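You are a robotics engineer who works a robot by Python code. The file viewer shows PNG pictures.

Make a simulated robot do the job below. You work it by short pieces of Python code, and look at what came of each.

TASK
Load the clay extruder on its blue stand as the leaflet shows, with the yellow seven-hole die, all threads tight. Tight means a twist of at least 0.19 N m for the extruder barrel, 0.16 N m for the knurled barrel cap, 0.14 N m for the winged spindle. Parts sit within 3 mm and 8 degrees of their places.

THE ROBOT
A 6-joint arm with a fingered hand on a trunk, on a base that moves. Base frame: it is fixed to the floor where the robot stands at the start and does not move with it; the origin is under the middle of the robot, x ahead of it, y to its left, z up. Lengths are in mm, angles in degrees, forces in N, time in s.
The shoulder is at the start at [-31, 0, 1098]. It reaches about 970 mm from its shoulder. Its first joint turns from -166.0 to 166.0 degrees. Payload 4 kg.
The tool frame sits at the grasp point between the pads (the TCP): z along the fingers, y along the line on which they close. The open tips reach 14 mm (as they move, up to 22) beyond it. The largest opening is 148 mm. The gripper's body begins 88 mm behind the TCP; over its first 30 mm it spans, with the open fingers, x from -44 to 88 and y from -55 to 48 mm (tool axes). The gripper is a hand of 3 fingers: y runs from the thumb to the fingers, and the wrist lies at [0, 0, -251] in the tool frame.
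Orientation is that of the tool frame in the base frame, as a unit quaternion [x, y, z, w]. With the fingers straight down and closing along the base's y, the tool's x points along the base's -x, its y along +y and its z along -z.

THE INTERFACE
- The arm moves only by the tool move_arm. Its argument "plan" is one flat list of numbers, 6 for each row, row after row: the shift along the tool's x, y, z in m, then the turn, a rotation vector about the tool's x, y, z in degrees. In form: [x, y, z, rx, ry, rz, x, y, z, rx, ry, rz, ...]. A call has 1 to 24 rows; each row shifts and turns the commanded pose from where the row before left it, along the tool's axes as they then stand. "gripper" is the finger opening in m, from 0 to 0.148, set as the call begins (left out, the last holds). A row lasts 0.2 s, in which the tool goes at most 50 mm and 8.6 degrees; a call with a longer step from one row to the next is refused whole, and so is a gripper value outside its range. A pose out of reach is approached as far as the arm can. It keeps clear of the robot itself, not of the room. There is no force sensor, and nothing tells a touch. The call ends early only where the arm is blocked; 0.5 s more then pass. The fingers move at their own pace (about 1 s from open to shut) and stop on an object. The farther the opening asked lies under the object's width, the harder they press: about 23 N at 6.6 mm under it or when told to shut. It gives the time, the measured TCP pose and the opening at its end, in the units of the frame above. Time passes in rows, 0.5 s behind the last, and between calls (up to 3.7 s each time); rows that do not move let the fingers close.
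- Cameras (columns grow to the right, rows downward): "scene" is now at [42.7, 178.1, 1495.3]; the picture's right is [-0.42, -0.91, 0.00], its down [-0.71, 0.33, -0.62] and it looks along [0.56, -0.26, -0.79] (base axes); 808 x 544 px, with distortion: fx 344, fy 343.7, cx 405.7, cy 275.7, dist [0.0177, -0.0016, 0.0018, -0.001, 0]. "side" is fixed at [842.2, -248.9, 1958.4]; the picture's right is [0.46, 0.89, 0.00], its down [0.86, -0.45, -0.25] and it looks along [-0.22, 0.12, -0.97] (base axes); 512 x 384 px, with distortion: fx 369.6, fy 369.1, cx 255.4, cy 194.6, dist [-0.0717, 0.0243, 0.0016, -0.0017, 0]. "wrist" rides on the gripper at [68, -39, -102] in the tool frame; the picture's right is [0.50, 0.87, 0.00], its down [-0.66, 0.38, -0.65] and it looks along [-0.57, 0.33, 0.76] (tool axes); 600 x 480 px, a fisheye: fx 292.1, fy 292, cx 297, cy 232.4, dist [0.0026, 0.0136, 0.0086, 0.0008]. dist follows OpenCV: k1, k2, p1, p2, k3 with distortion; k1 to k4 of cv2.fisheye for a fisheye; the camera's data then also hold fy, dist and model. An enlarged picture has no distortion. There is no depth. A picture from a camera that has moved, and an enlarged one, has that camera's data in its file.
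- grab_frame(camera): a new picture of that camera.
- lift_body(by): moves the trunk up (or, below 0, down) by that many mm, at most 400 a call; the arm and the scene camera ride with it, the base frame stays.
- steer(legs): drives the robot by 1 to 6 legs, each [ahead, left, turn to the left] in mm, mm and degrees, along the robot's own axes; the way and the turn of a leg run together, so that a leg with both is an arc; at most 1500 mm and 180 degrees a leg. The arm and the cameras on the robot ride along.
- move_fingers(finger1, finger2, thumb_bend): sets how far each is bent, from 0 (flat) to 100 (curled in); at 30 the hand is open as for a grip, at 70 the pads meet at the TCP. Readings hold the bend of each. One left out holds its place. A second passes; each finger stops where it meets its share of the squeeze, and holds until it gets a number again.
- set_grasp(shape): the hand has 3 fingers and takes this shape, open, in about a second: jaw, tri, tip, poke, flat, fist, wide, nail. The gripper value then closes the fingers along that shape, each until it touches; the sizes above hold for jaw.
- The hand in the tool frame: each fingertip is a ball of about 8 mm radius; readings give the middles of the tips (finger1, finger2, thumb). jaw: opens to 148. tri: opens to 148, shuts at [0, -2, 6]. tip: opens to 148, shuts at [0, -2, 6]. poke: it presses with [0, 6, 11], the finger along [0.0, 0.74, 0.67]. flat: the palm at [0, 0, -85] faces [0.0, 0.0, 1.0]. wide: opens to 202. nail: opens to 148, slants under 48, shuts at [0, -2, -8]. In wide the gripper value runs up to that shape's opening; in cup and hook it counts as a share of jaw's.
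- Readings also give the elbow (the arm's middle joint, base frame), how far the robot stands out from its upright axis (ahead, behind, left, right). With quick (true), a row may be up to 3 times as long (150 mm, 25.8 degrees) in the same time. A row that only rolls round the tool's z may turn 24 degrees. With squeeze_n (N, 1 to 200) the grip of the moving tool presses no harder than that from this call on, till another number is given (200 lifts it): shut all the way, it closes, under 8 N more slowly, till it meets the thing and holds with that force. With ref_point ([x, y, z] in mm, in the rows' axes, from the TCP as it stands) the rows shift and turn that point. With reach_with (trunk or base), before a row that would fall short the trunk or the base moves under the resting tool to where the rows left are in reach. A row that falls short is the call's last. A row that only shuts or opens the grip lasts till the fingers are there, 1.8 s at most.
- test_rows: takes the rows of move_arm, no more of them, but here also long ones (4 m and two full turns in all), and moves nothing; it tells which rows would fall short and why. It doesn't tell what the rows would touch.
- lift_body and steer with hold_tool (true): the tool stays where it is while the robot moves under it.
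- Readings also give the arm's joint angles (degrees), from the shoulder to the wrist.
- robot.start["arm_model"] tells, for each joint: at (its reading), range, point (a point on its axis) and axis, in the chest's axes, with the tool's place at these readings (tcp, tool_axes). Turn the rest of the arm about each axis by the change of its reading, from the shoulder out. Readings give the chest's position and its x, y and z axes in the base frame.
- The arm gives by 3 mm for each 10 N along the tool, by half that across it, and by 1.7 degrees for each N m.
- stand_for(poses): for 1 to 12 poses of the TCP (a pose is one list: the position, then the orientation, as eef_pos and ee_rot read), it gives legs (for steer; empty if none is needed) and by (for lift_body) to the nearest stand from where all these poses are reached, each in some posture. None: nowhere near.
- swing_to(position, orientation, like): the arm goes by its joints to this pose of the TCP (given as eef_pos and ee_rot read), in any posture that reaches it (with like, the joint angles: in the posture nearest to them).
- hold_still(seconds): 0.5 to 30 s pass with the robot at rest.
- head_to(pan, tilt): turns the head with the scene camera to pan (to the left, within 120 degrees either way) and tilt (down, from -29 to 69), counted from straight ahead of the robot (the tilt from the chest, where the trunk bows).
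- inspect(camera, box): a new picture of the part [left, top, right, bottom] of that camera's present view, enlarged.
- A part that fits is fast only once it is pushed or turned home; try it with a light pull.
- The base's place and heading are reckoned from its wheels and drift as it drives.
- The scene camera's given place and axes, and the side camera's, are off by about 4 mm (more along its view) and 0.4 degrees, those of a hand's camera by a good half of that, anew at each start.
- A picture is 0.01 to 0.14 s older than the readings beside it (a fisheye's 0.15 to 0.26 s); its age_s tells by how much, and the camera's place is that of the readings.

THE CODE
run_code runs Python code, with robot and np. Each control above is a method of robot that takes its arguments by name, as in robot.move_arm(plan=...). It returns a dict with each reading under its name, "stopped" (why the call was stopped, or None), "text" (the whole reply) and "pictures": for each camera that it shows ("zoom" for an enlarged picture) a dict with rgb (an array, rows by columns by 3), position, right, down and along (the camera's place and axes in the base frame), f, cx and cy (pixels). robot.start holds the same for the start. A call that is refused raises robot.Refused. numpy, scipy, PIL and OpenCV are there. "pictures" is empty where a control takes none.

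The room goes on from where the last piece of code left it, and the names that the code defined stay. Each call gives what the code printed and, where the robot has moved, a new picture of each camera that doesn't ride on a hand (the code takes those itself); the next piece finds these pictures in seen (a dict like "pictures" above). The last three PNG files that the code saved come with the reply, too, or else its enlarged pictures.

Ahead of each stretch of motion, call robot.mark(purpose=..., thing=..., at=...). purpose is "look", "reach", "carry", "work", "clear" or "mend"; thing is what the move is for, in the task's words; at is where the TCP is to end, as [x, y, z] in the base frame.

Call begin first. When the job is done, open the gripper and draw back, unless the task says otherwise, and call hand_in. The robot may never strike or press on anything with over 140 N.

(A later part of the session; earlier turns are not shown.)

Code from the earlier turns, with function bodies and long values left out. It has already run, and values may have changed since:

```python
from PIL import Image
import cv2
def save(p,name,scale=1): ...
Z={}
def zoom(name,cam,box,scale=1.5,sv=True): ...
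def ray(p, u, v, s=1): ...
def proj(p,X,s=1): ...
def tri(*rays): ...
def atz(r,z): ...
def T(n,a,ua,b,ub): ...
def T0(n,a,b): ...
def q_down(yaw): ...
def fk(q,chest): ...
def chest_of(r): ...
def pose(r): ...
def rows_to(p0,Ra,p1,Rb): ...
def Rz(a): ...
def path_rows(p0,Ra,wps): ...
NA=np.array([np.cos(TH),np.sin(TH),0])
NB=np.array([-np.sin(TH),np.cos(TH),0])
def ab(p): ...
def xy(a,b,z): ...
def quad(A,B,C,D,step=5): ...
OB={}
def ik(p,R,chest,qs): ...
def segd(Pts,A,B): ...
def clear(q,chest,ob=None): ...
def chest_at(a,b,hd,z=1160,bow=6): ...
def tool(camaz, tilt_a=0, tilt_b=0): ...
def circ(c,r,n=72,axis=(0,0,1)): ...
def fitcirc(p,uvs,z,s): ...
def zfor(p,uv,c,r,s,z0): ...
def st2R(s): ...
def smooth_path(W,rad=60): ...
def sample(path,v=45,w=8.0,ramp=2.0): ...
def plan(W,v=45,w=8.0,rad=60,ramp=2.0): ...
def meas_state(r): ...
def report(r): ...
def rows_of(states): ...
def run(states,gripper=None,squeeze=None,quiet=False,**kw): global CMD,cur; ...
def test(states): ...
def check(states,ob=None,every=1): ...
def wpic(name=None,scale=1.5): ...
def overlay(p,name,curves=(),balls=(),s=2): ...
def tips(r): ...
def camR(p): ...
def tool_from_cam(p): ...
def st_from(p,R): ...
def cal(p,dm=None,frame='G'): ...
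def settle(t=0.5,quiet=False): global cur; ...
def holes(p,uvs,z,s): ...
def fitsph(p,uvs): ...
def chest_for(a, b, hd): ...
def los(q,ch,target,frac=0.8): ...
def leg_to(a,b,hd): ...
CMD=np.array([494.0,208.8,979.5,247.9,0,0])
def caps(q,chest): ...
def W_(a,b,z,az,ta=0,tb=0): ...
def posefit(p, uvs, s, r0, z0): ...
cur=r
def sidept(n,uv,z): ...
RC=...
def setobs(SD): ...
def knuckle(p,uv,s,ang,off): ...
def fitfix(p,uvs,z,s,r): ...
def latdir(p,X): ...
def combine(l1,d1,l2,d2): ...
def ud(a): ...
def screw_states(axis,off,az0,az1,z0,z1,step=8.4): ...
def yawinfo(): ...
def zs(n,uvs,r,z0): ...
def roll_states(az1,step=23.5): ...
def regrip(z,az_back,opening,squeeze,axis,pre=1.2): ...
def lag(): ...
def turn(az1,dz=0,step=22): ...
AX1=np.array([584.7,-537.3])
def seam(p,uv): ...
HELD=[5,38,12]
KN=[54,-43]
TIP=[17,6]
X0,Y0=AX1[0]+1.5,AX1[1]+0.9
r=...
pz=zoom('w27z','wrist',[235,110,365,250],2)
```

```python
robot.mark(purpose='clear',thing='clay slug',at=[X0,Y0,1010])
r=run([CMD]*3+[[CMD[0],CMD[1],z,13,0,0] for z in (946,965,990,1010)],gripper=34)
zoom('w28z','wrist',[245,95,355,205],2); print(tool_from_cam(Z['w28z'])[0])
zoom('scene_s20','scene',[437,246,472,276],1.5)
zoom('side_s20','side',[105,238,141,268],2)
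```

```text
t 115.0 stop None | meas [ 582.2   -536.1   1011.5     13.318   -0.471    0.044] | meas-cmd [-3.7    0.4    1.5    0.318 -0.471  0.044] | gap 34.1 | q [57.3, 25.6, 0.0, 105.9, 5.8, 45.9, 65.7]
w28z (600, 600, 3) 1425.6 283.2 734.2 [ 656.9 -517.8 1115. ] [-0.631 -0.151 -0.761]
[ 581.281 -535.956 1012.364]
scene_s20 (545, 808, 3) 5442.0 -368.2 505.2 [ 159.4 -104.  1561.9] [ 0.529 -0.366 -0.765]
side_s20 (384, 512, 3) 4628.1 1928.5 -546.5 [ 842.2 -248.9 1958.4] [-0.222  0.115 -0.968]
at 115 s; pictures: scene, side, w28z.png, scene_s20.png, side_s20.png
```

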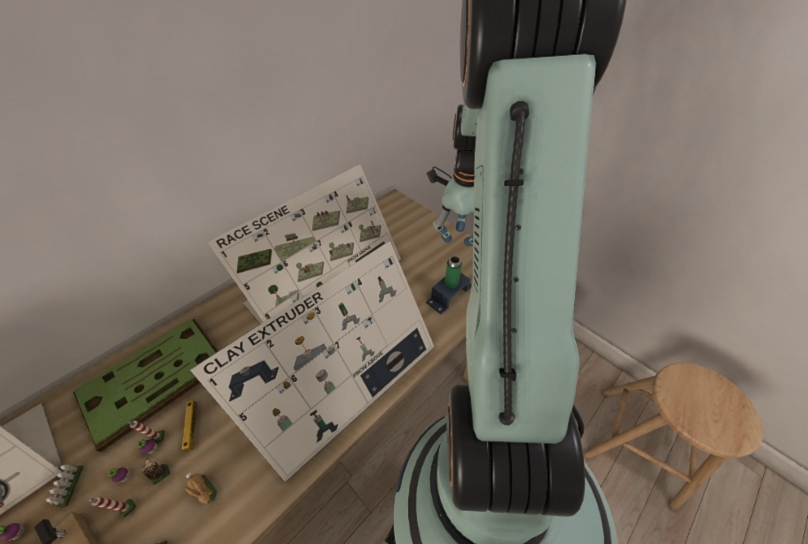

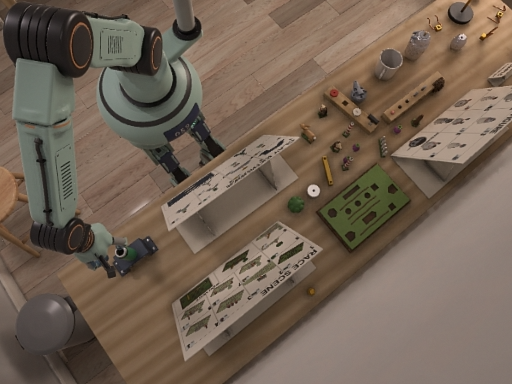

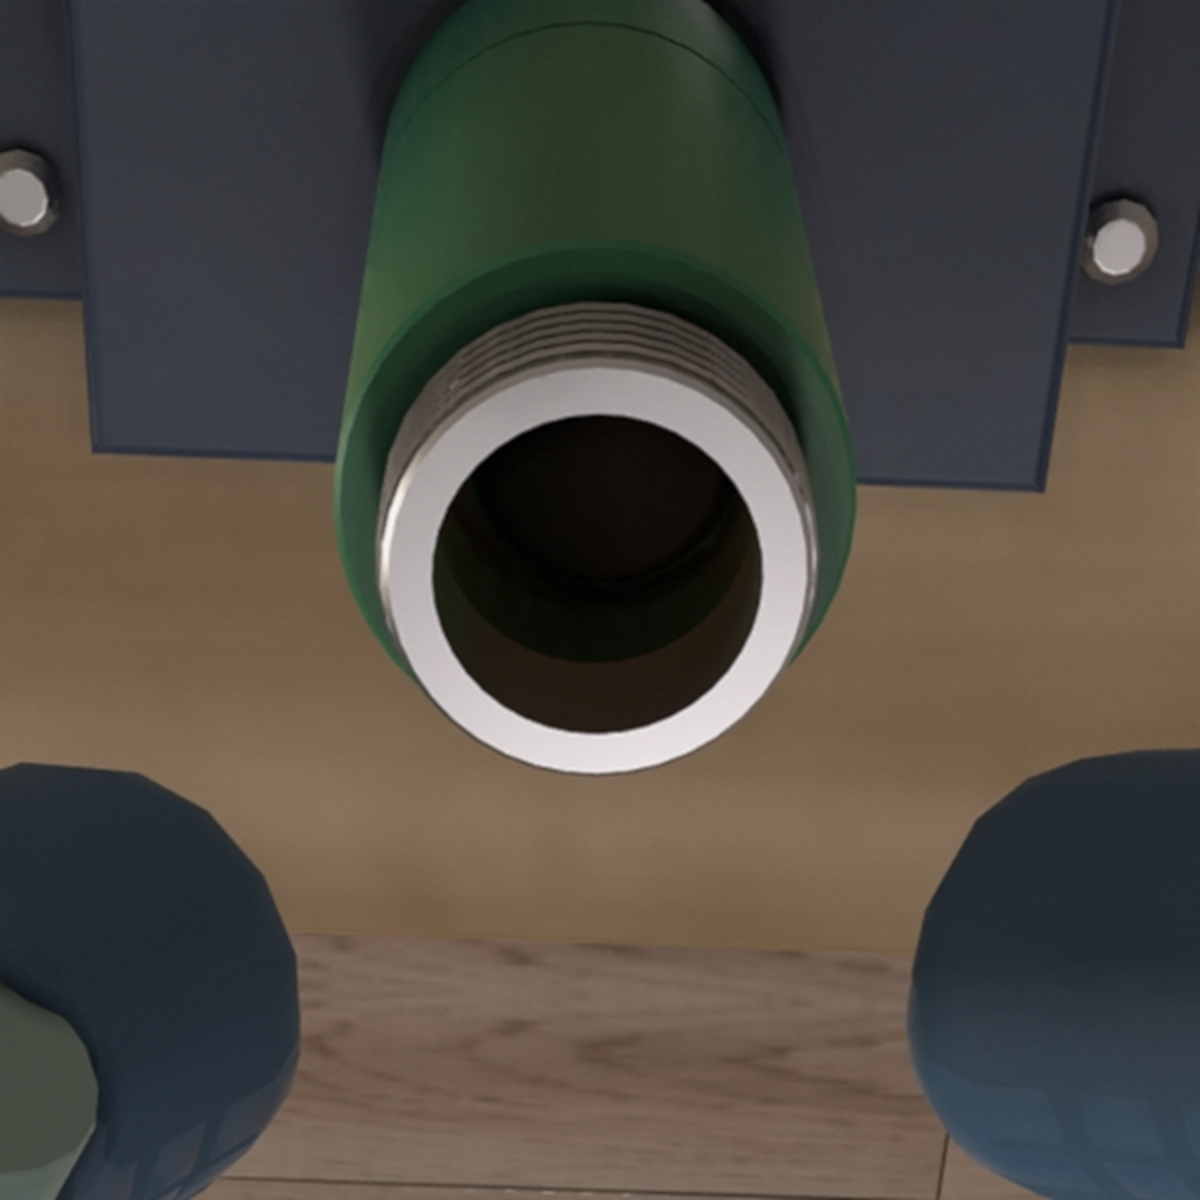

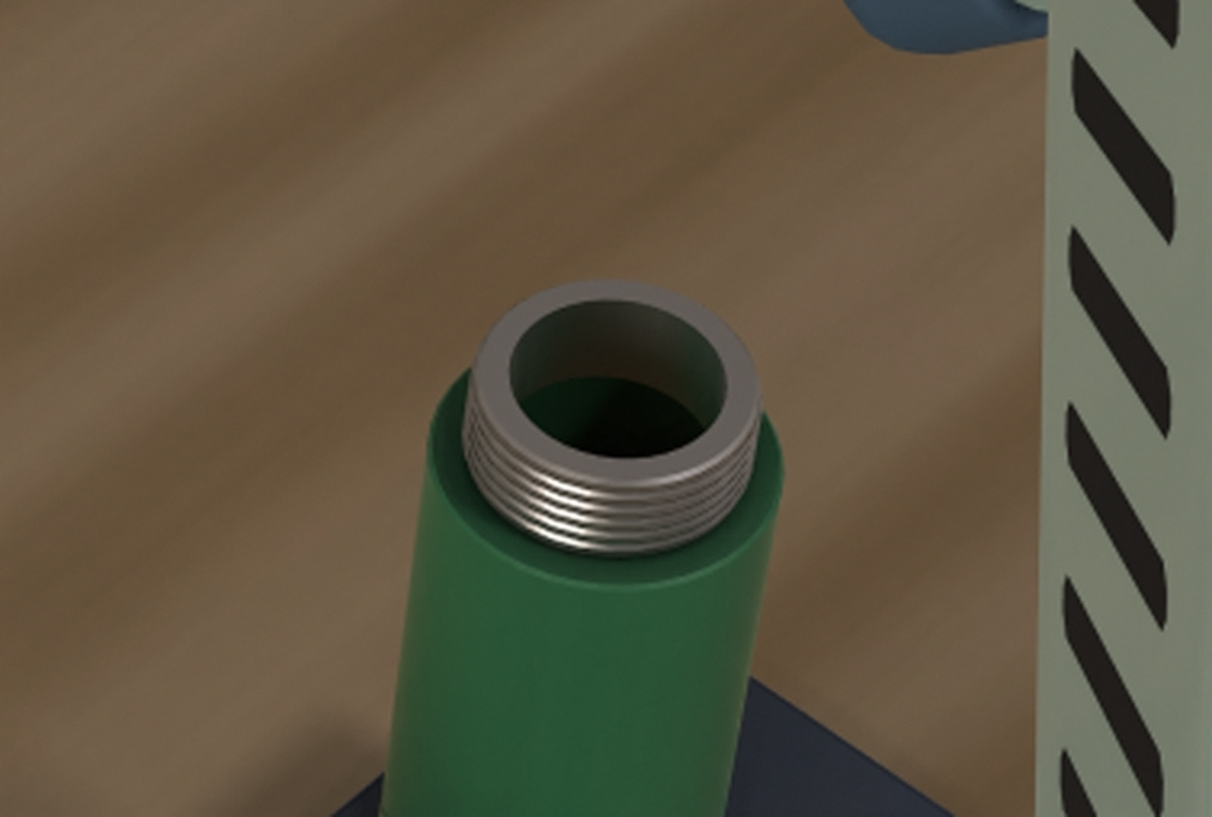

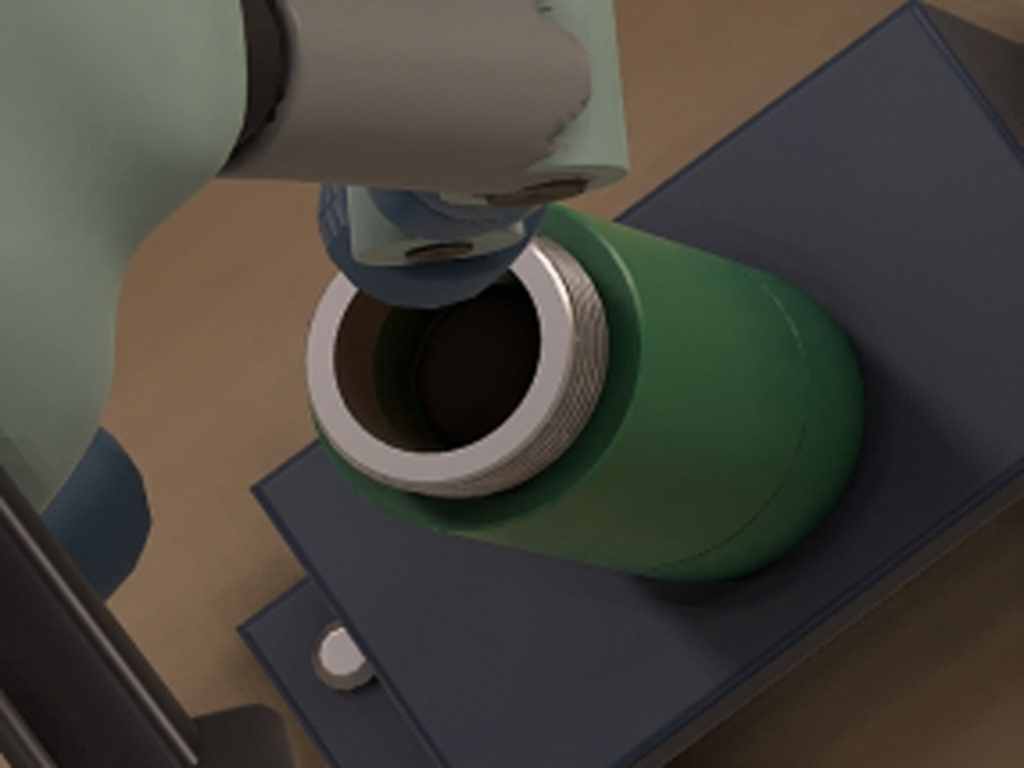

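```python
Z['ref_scene_A']=robot.grab_frame(camera='scene')['pictures']['scene']
leg,tgt=leg_to(225,-270,11); print(leg,tgt)
robot.mark(purpose='reach',thing='piston',at=[931,-96,812])
old=cur
r=robot.steer(legs=[leg]); cur=r; print(r['text'])
settle(quiet=True)
pw=wpic('w29'); print(st_from(*tool_from_cam(pw)),meas_state(cur))
zoom('side_r2','side',[95,50,245,200],2)
```

```text
[91.5228359843129, -1.4880973542763074, -9.0] [ 282.201 -220.199]
time: 116.5
eef_pos: [618.1, -569.3, 1013.0]
ee_rot: [0.974, -0.226, -0.001, 0.001]
finger_gap: 34.1
shape: tri
bend: [61.0, 61.0, 61.0]
fingertips: [[22.3, 12.4, 5.9], [-21.9, 12.7, 6.1], [0.3, -24.8, 6.3]]
joint angles: [57.3, 25.7, 0.0, 105.6, 5.4, 46.2, 66.3]
elbow: [436.9, -358.9, 1473.3]
trunk travel left (down, up): [-310.0, 7.0]
robot x, y, heading: [286.5, -222.1, 11.2]
stands out: [369.0, 260.0, 347.0, 469.0]
chest position: [245.0, -230.4, 1164.8]
chest axes: [[0.9775, 0.1942, -0.082], [-0.1948, 0.9808, 0.0], [0.0805, 0.016, 0.9966]]
head pan, tilt: [-54.9, 50.0]
[ 617.027 -569.484 1011.473    3.959   -0.016    0.036] [ 617.6   -569.6   1011.5      3.873    0.105   -0.047]
side_r2 (384, 512, 3) 923.0 473.4 370.4 [ 842.2 -248.9 1958.4] [-0.222  0.115 -0.968]
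at 117 s; pictures: scene, side, w29.png, side_r2.png
```

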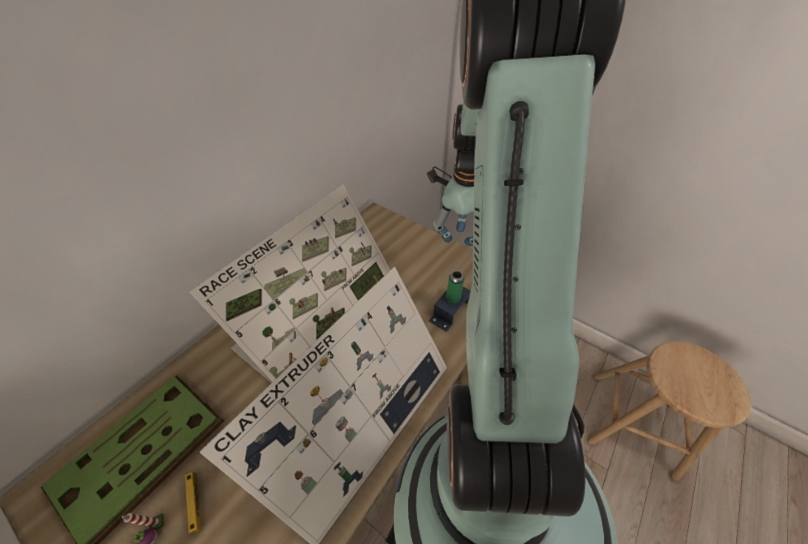

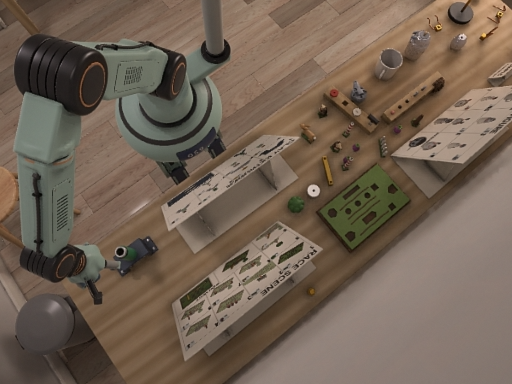

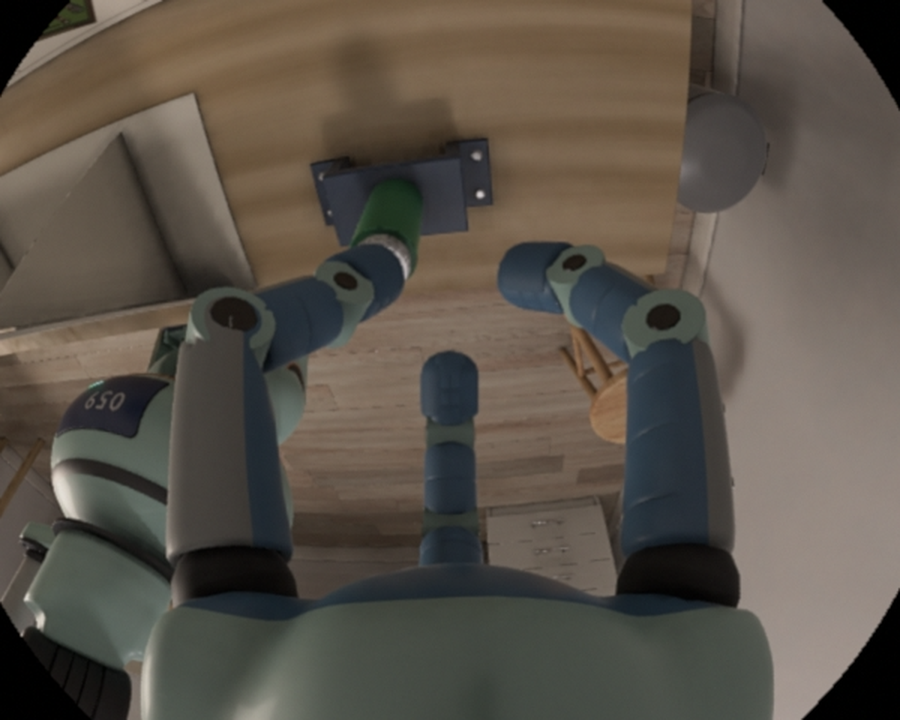

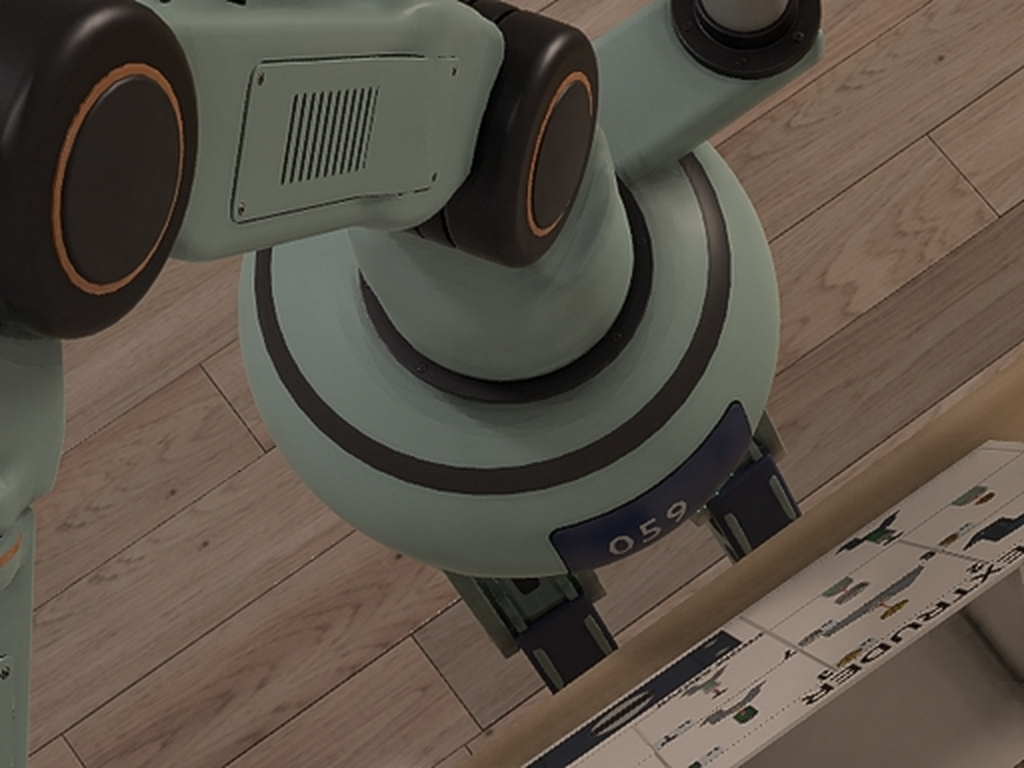

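```python
CMD=np.array([617.4,-569.5,1011.5,3.9,0,0])
zoom('w29z','wrist',[195,70,345,200],2)
zoom('scene_s21','scene',[425,262,480,335],1.5)
old=Z['w28z']; print([atz(ray(cal(old),*uv,2),830) for uv in [(92,453),(1045,492)]], fitcirc(cal(old),[(433,575),(598,414),(763,575),(598,733)],922.5,2))
# forearm silhouette in the start picture
q=np.array(robot.start['joint angles']); _,_,pts,axs=fk(q,chest_of(robot.start)); Wc=pts[5]; ax=axs[4]; lat=axs[5]
def fore(p,uv,s,shift=np.zeros(3)):
    o,d=ray(p,*uv,s); o=o+shift; n=np.cross(d,ax); n/=np.linalg.norm(n); dist=(o-Wc)@n
    A=np.array([d,-ax]).T; t=np.linalg.lstsq(A,Wc-o,rcond=None)[0]
    return round(-t[1]),round(dist,1),np.round([n@lat,n@np.cross(ax,lat)],2)
for uv in [(735,322),(800,336),(850,334),(925,316),(1000,300),(745,205),(800,140),(900,70),(980,10)]: print(uv,fore(Z['scene_c'],uv,1.5))
print(np.cross(ax,lat))
```

```text
w29z (600, 600, 3) 1012.8 412.5 685.1 [ 695.4 -564.  1113.5] [-0.653 -0.046 -0.756]
scene_s21 (545, 808, 3) 2569.8 54.4 102.3 [ 269.   -76.8 1562. ] [ 0.465 -0.445 -0.766]
[array([ 542.356, -494.648,  830.   ]), array([ 560.694, -590.348,  830.   ])] (array([ 579.283, -537.527,   11.733]), np.float64(0.015964771085874574))
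(735, 322) (-14, np.float64(-17.6), array([0.42, 0.91]))
(800, 336) (65, np.float64(-33.1), array([0.33, 0.94]))
(850, 334) (110, np.float64(-36.8), array([0.31, 0.95]))
(925, 316) (158, np.float64(-35.9), array([0.32, 0.95]))
(1000, 300) (194, np.float64(-35.9), array([0.32, 0.95]))
(745, 205) (53, np.float64(33.7), array([0.67, 0.75]))
(800, 140) (121, np.float64(41.9), array([0.7 , 0.71]))
(900, 70) (183, np.float64(40.2), array([0.69, 0.72]))
(980, 10) (217, np.float64(40.1), array([0.69, 0.72]))
[ 0.505 -0.359  0.785]
at 117 s; pictures: w29z.png, scene_s21.png
```

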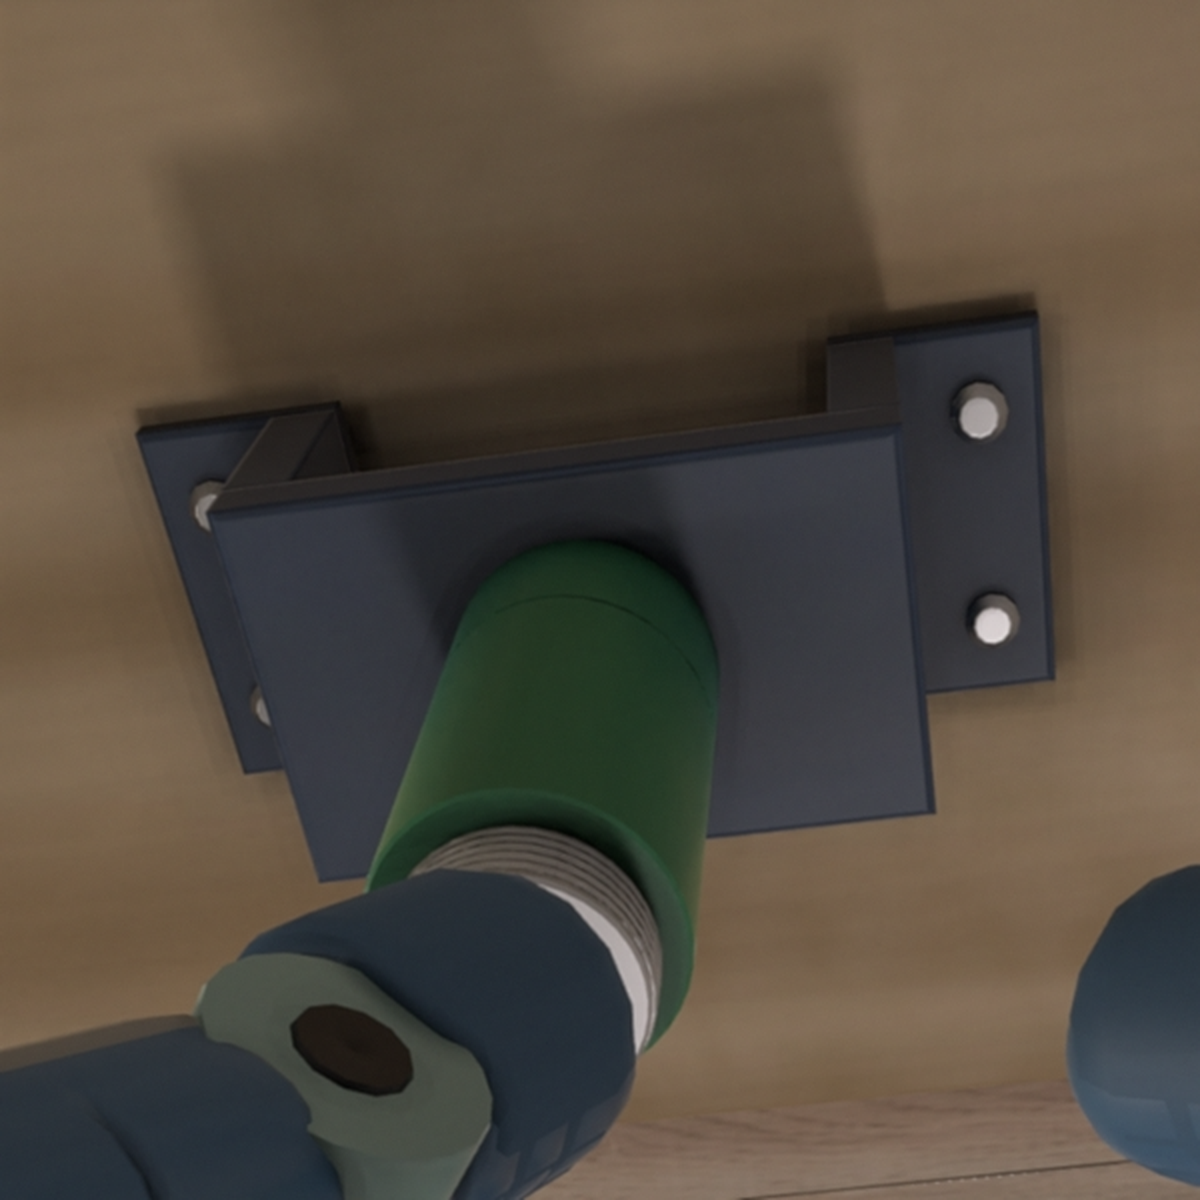

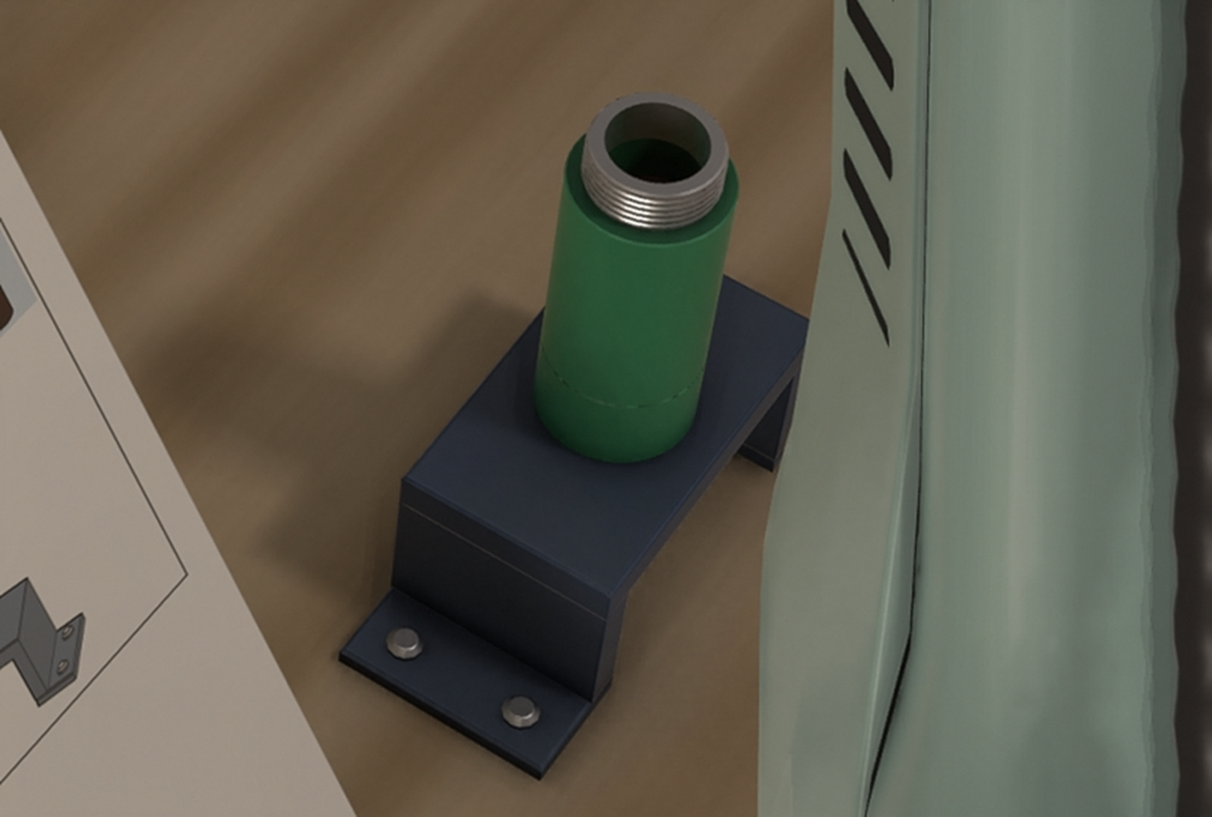

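```python
b=cal(Z['w29z']); c=[atz(ray(b,*uv,2),830) for uv in [(319,882),(936,813),(210,513),(900,425)]]; print(c,np.mean(c,0))
print(fitcirc(Z['scene_s21'],[(604,140),(655,103),(711,148),(660,183)],922.5,1.5),atz(ray(Z['scene_s21'],402,480,1.5),830))
AX2=np.mean(c,0)[:2]+[0.4,0]
SD=np.array([7.5,2.5,0]); setobs(SD)
def caps(q,chest):
    p,R,pts,axs=fk(q,chest); W=pts[5]; L=lambda *v:p+R@np.array(v,float)
    C={'upper':(pts[1],pts[3],60),'neck':(L(0,0,-215),L(0,0,-150),40),'palm':(L(0,0,-108),L(0,0,-100),48),'cam':(L(72,-42,-108),L(35,-20,-120),17)}
    for k,o in enumerate((-12,12)): C['fore%d'%k]=(W-axs[4]*330+o*axs[5],W-axs[4]*30+o*axs[5],37)
    C['wristh']=(W-axs[5]*22,W+axs[5]*22,41)
    for i,a in enumerate((30,150,270)):
        c,s=np.cos(np.radians(a)),np.sin(np.radians(a))
        C['f%da'%i]=(L(38*c,38*s,-88),L(KN[0]*c,KN[0]*s,KN[1]),12);C['f%db'%i]=(L(KN[0]*c,KN[0]*s,KN[1]),L(TIP[0]*c,TIP[0]*s,TIP[1]),10)
    if HELD: C['held']=(L(0,0,HELD[0]),L(0,0,HELD[1]),HELD[2])
    return C
HELD=None; KN=[55,-43]; TIP=[23,6]
OB['wall']=quad(xy(943,100,780),xy(943,-500,780),xy(943,-500,1400),xy(943,100,1400),5)
OB['raceback']=quad(*[x+SD+NA*3.5-[0,0,2] for x in RC],4)
def tri_(A,B,C_,step=4):
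    Q=quad(A,B,C_,C_,step); return Q
OB['rib']=tri_(xy(846,-297,780),xy(670,-297,780),xy(790,-297,1000))
PA,PB=897.5,-272
a1=plan([W_(500,-660,1095,12),W_(640,-330,1110,80,-1),W_(850,-120,1070,125,-4),W_(872,-130,900,131,-4.5),W_(878,-215,862,131,-4.5)],rad=[60,150,80,50],v=48)
check(a1);test(a1)
ch=chest_of(cur)
for s in [W_(878,-272,862,131,-4.5),W_(890,-272,835,131,-4.5),W_(PA,PB,810,131,-4.5),W_(PA,PB,810,131,-5.5)]:
    q,e=ik(np.array(s[:3]),st2R(s),ch,[0,60,0,60,0,45,0]); print(q.round(0),clear(q,ch))
```

```text
[array([ 545.693, -494.655,  830.   ]), array([ 563.584, -588.601,  830.   ]), array([ 600.36 , -484.995,  830.   ]), array([ 618.141, -578.051,  830.   ])] [ 581.945 -536.576  830.   ]
(array([ 573.052, -540.728,   11.478]), np.float64(0.09471991078287267)) [ 590.8   -487.299  830.   ]
23 rows; end q [-5. 57.  0. 69. -1. 45.  6.] {'clayleaf': ('f2b', 43.8, array([ 648., -407., 1101.])), 'race': ('neck', 9.8, array([903., -44., 862.])), 'wall': ('palm', 24.9, array([903., -44., 862.])), 'raceback': ('neck', 6.5, array([903., -44., 862.])), 'rib': ('palm', 58.7, array([903., -44., 862.]))}
23 rows: every row is in reach
fingertips at the last pose, as now bent (base frame): [[910.0, -19.0, 857.0], [919.0, -62.0, 857.0], [878.0, -48.0, 854.0]]
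[ 0. 57.  0. 70.  0. 45.  0.] [('clayleaf', 'upper', 171.4), ('race', 'neck', 10.1), ('wall', 'palm', 24.9), ('raceback', 'neck', 6.8), ('rib', 'f2a', 13.4)]
[ 0. 61.  0. 65.  0. 45.  0.] [('clayleaf', 'upper', 150.3), ('race', 'neck', 20.0), ('wall', 'palm', 12.9), ('raceback', 'neck', 16.6), ('rib', 'f2a', 14.7)]
[ 0. 65.  0. 61.  0. 45.  0.] [('clayleaf', 'upper', 131.1), ('race', 'fore1', 14.8), ('wall', 'palm', 5.3), ('raceback', 'fore1', 14.1), ('rib', 'f2a', 15.1)]
[ 0. 65.  0. 62.  0. 43.  0.] [('clayleaf', 'upper', 134.4), ('race', 'fore1', 12.3), ('wall', 'palm', 7.1), ('raceback', 'fore1', 11.5), ('rib', 'f2a', 14.8)]
at 117 s; pictures: scene, side
```

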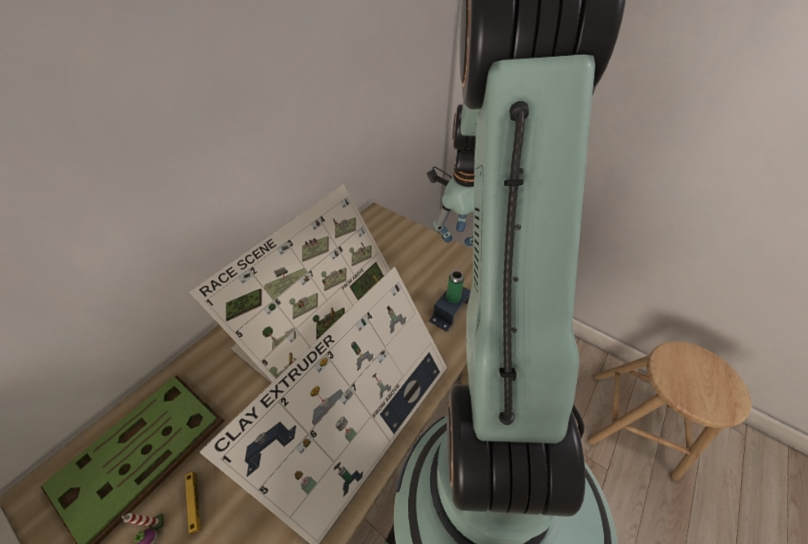

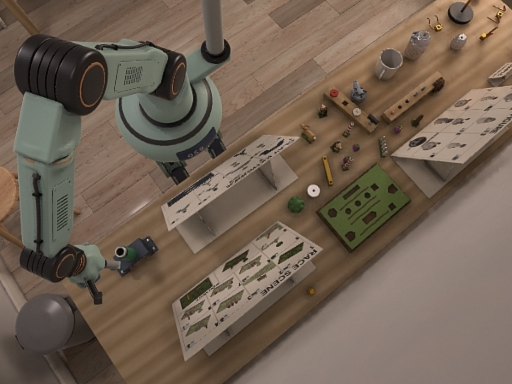

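```python
a1=plan([W_(500,-660,1095,12),W_(640,-330,1112,80,-1),W_(850,-120,1075,125,-2.5),W_(878,-125,905,131,-2.5),W_(884,-160,862,131,-2.5)],rad=[60,150,80,40],v=48)
check(a1)
r=run(a1,gripper=30); settle()
pw=wpic('w30'); print(st_from(*tool_from_cam(pw)),ab(CMD[:3]),ab(cur['eef_pos']))
pz=zoom('w30z','wrist',[200,130,420,350],2)
zoom('side_p1','side',[280,215,385,315],2)
```

```text
23 rows; end q [-10.  60.   0.  61.  -2.  51.  11.] {'clayleaf': ('f2b', 45.6, array([ 646., -413., 1102.])), 'race': ('f1b', 27.8, array([ 816.,  -17., 1084.])), 'wall': ('palm', 15.4, array([898.,  12., 862.])), 'raceback': ('f1b', 30.6, array([ 816.,  -17., 1084.])), 'rib': ('f1b', 101.3, array([ 790.,  -55., 1090.]))}
t 121.9 stop None | meas [895.7    11.7   862.6   131.284  -2.289  -0.111] | meas-cmd [-2.588  0.085  0.6    0.284  0.211 -0.111] | gap 29.8 | q [-9.7, 60.1, 0.0, 61.8, -1.5, 51.2, 10.5]
t 122.4 stop None | meas [895.6    11.7   862.8   131.284  -2.289  -0.111] | meas-cmd [-2.688  0.085  0.8    0.284  0.211 -0.111] | gap 29.8 | q [-9.7, 60.1, 0.0, 61.9, -1.5, 51.1, 10.6]
[894.12   11.888 862.655 131.26   -2.319  -0.111] [ 884. -160.  862.] [ 881.378 -159.403  862.8  ]
w30z (600, 600, 3) 711.3 260.9 276.9 [838.3  70.  963.1] [ 0.461 -0.485 -0.743]
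side_p1 (384, 512, 3) 1393.1 -39.1 -77.1 [ 842.2 -248.9 1958.4] [-0.222  0.115 -0.968]
at 122 s; pictures: scene, side, w30.png, w30z.png, side_p1.png
```

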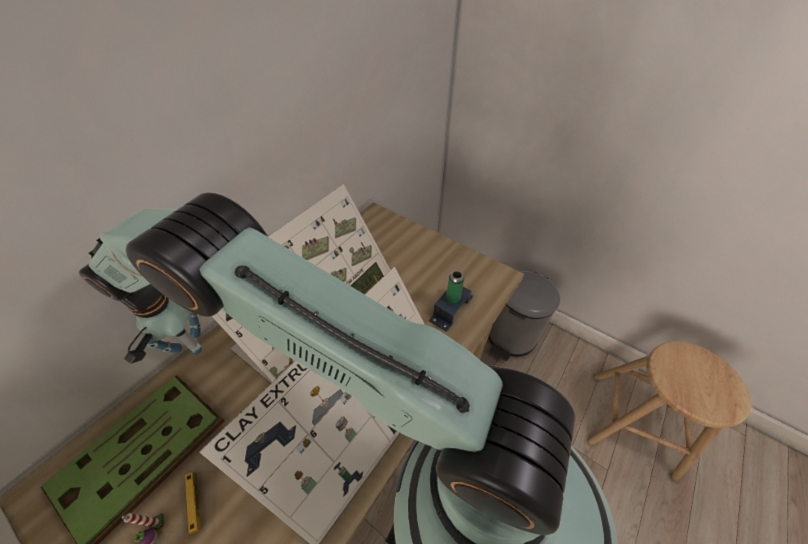

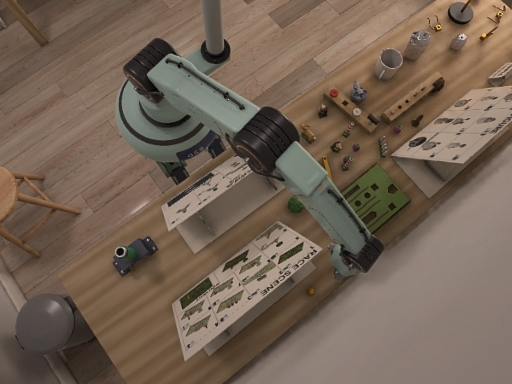

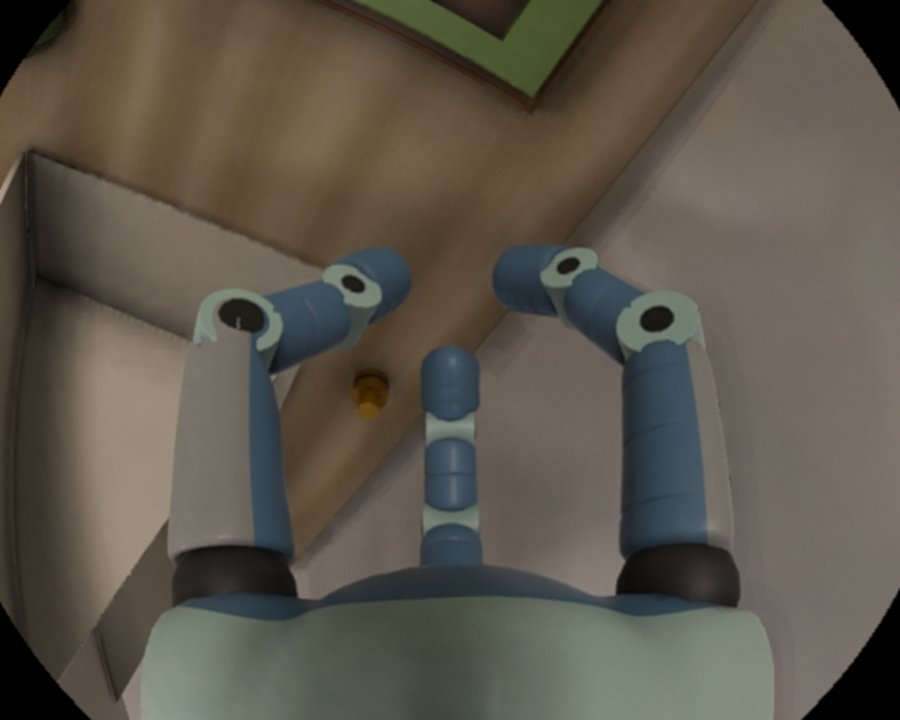

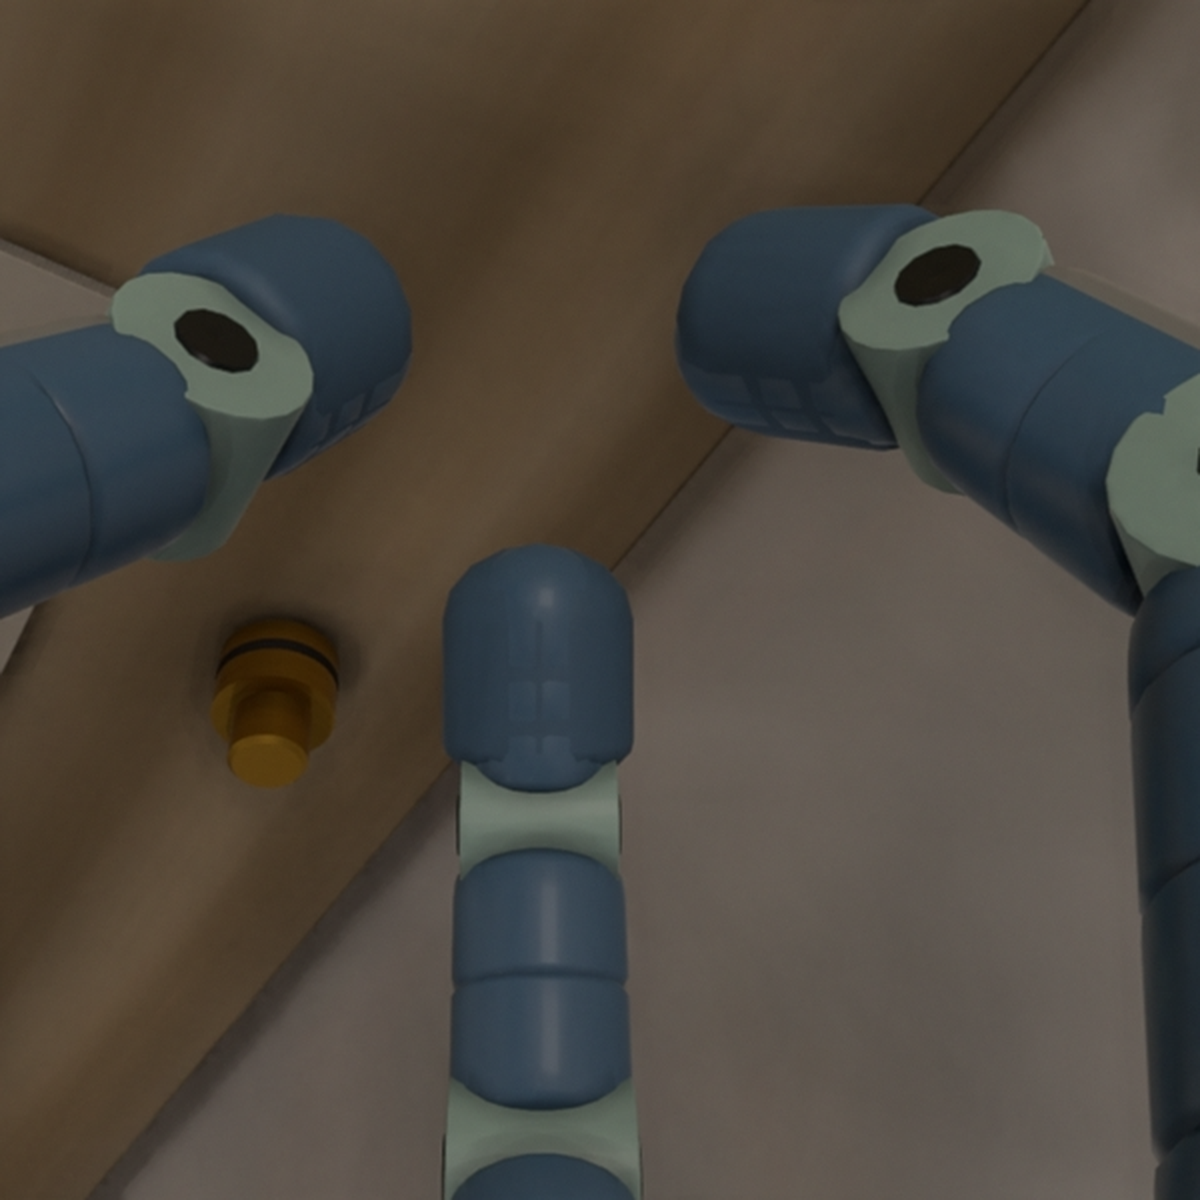

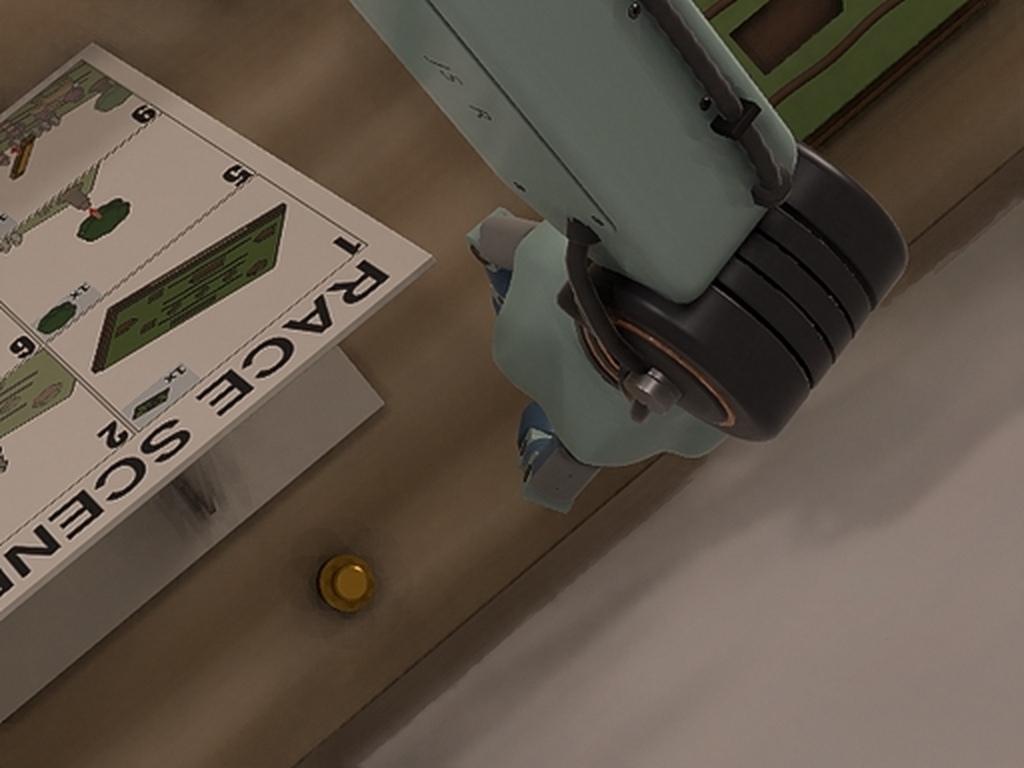

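```python
zoom('w30p','wrist',[220,235,275,290],2)
zoom('w30w','wrist',[320,230,420,370],sv=False)
b=cal(Z['w30z']); tpG,_=tool_from_cam(Z['w30z']); print(ab(tpG))
print('piston',ab(atz(ray(b,268,761,2),806.5)),'edge',[ab(atz(ray(b,*uv,2),780)) for uv in [(1088,0),(680,487),(400,826),(92,1198)]])
```

```text
w30p (600, 600, 3) 2238.2 690.3 60.8 [838.3  70.  963.1] [ 0.461 -0.485 -0.743]
w30w (600, 600, 3) 1086.6 -6.8 9.5 [838.3  70.  963.1] [ 0.461 -0.485 -0.743]
[ 879.961 -158.937  862.655]
piston [ 896.126 -271.97   806.5  ] edge [array([ 939.449, -109.577,  780.   ]), array([ 939.124, -204.144,  780.   ]), array([ 939.508, -309.046,  780.   ]), array([ 940.039, -505.711,  780.   ])]
at 122 s; pictures: w30p.png
```

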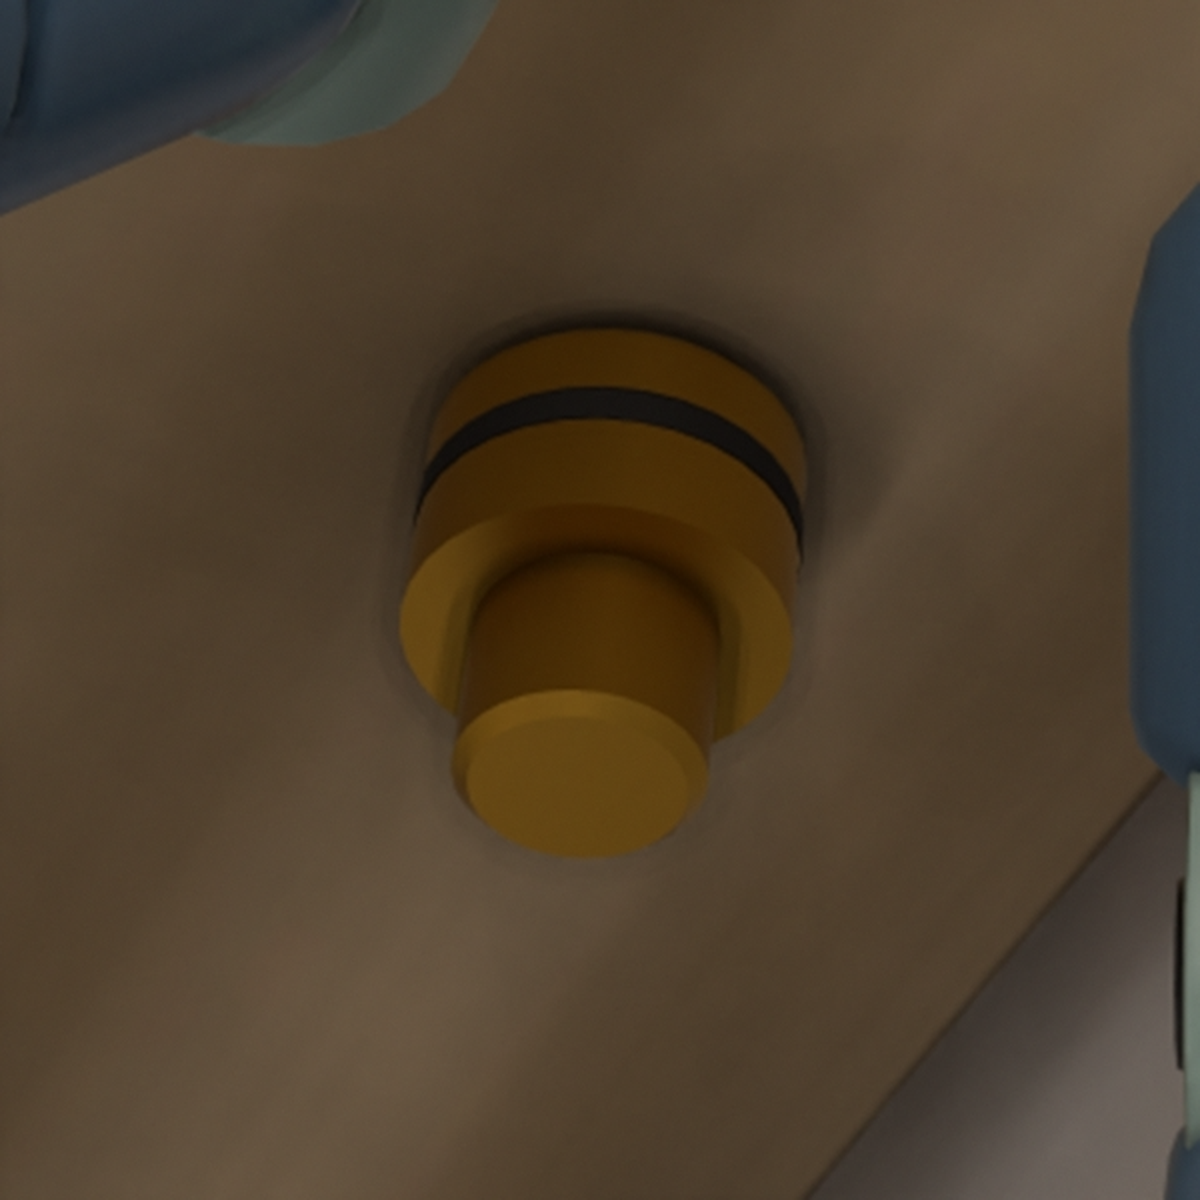

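```python
b=cal(Z['w30p'])
k,e=fitcirc(b,[(432,430),(480,365),(540,337),(608,327),(690,340),(760,380),(800,440)],780,2); print('base',k,ab(np.r_[k[:2],0]),e)
print('body top',[round(zfor(b,uv,k,k[2],2,794),2) for uv in [(597,504),(520,518),(700,527)]],'knob foot',zfor(b,(598,554),k,6.9,2,794),'knob edge',zfor(b,(580,689),k,6.9,2,805),'top',atz(ray(b,578,786,2),806),atz(ray(b,578,786,2),805), 'ring',zfor(b,(605,387),k,k[2],2,785),zfor(b,(603,418),k,k[2],2,785))
from scipy.ndimage import gaussian_filter,map_coordinates
def wallimg(p,a,bs,zs_):
    Bg,Zg=np.meshgrid(bs,zs_); X=NA*a+NB*Bg.reshape(-1,1)+np.array([0,0,1])*Zg.reshape(-1,1)
    uv=proj(p,X); g=p['rgb'].astype(float); ok=(uv[:,0]>1)&(uv[:,0]<g.shape[1]-2)&(uv[:,1]>1)&(uv[:,1]<g.shape[0]-2)
    im=map_coordinates(np.log(g.mean(2)+1),[uv[:,1],uv[:,0]],order=1,mode='nearest').reshape(Bg.shape)
    ch=[map_coordinates(g[...,c],[uv[:,1],uv[:,0]],order=1,mode='nearest').reshape(Bg.shape) for c in range(3)]
    m=ok.reshape(Bg.shape)&(ch[0]>ch[2])&(ch[0]-ch[2]<0.22*ch[0])&(ch[0]>ch[1])
    return im,m
bs=np.arange(-420,-60,1.0); zs_=np.arange(960,785,-1.0)
def hp(im,m,s1=2,s2=10):
    m=cv2.erode(m.astype(np.uint8),np.ones((13,13)))>0; f=lambda s:gaussian_filter(im*m,s)/np.maximum(gaussian_filter(m*1.0,s),1e-3)
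    return (f(s1)-f(s2))*m,m
ims=[hp(*wallimg(cal(Z[n]),945,bs,zs_))[0] for n in ('w30z','w30w','w12z','w13z')]
Image.fromarray(np.clip(np.vstack(ims)*6000+128,0,255).astype(np.uint8)).resize((1080,2100)).save('o.png')
```

```text
base [933.053 -98.677  10.934] [ 897.082 -274.899    0.   ] 0.1109248754799399
body top [np.float64(793.88), np.float64(794.47), np.float64(793.74)] knob foot 793.9322421375424 knob edge 803.8538954526921 top [932.386 -97.556 806.   ] [932.996 -98.615 805.   ] ring 784.8025669032797 787.2569403440807
at 122 s; pictures: none, as the robot has not moved
```

```python
p=Z['side_pis']
print(ab(atz(ray(p,528,385,2),805)),[ab(atz(ray(p,*uv,2),780)) for uv in [(1022,308),(750,540),(484,766)]])
def score(n1,n2,a):
    A,ma=hp(*wallimg(cal(Z[n1]),a,bs,zs_),1.5,7);B_,mb=hp(*wallimg(cal(Z[n2]),a,bs,zs_),1.5,7); m=ma&mb
    if m.sum()<300: return np.nan,m.sum()
    x=np.clip(A[m],-.01,.01);y=np.clip(B_[m],-.01,.01); return round(float(np.corrcoef(x,y)[0,1]),2),int(m.sum())
for n1,n2 in [('w30z','w13z'),('w30z','w12z'),('w30z','w14z'),('w12z','w13z')]:
    print(n1,n2,[(a,)+score(n1,n2,a) for a in range(935,985,4)])
Image.fromarray(np.clip(np.hstack([np.vstack(ims[:2]),np.vstack(ims[2:])])*5000+128,0,255).astype(np.uint8)).resize((1440,700)).convert('RGB').save('wall.png')
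```

```text
[ 891.052 -274.364  805.   ] [array([ 933.765, -201.534,  780.   ]), array([ 933.634, -259.382,  780.   ]), array([ 933.407, -314.994,  780.   ])]
w30z w13z [(935, 0.01, 651), (939, -0.08, 1010), (943, 0.36, 1585), (947, 0.31, 1868), (951, 0.41, 1820), (955, 0.57, 1731), (959, 0.59, 1635), (963, 0.58, 1561), (967, 0.6, 1468), (971, 0.53, 1383), (975, 0.47, 1304), (979, 0.42, 1230), (983, 0.39, 1126)]
w30z w12z [(935, -0.3, 791), (939, -0.18, 859), (943, -0.03, 932), (947, 0.32, 1096), (951, 0.36, 1072), (955, 0.29, 1031), (959, 0.19, 977), (963, 0.19, 902), (967, 0.21, 791), (971, 0.23, 689), (975, 0.26, 595), (979, 0.17, 494), (983, 0.12, 371)]
w30z w14z [(935, -0.01, 637), (939, -0.15, 994), (943, 0.34, 1560), (947, 0.3, 1846), (951, 0.41, 1797), (955, 0.54, 1700), (959, 0.52, 1612), (963, 0.54, 1545), (967, 0.58, 1442), (971, 0.55, 1357), (975, 0.48, 1279), (979, 0.43, 1207), (983, 0.4, 1104)]
w12z w13z [(935, -0.17, 1879), (939, 0.59, 2254), (943, 0.64, 2207), (947, 0.73, 2130), (951, 0.8, 2066), (955, 0.81, 1987), (959, 0.75, 1890), (963, 0.68, 1773), (967, 0.61, 1640), (971, 0.56, 1491), (975, 0.53, 1329), (979, 0.52, 1143), (983, 0.49, 959)]
at 122 s; pictures: wall.png
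```

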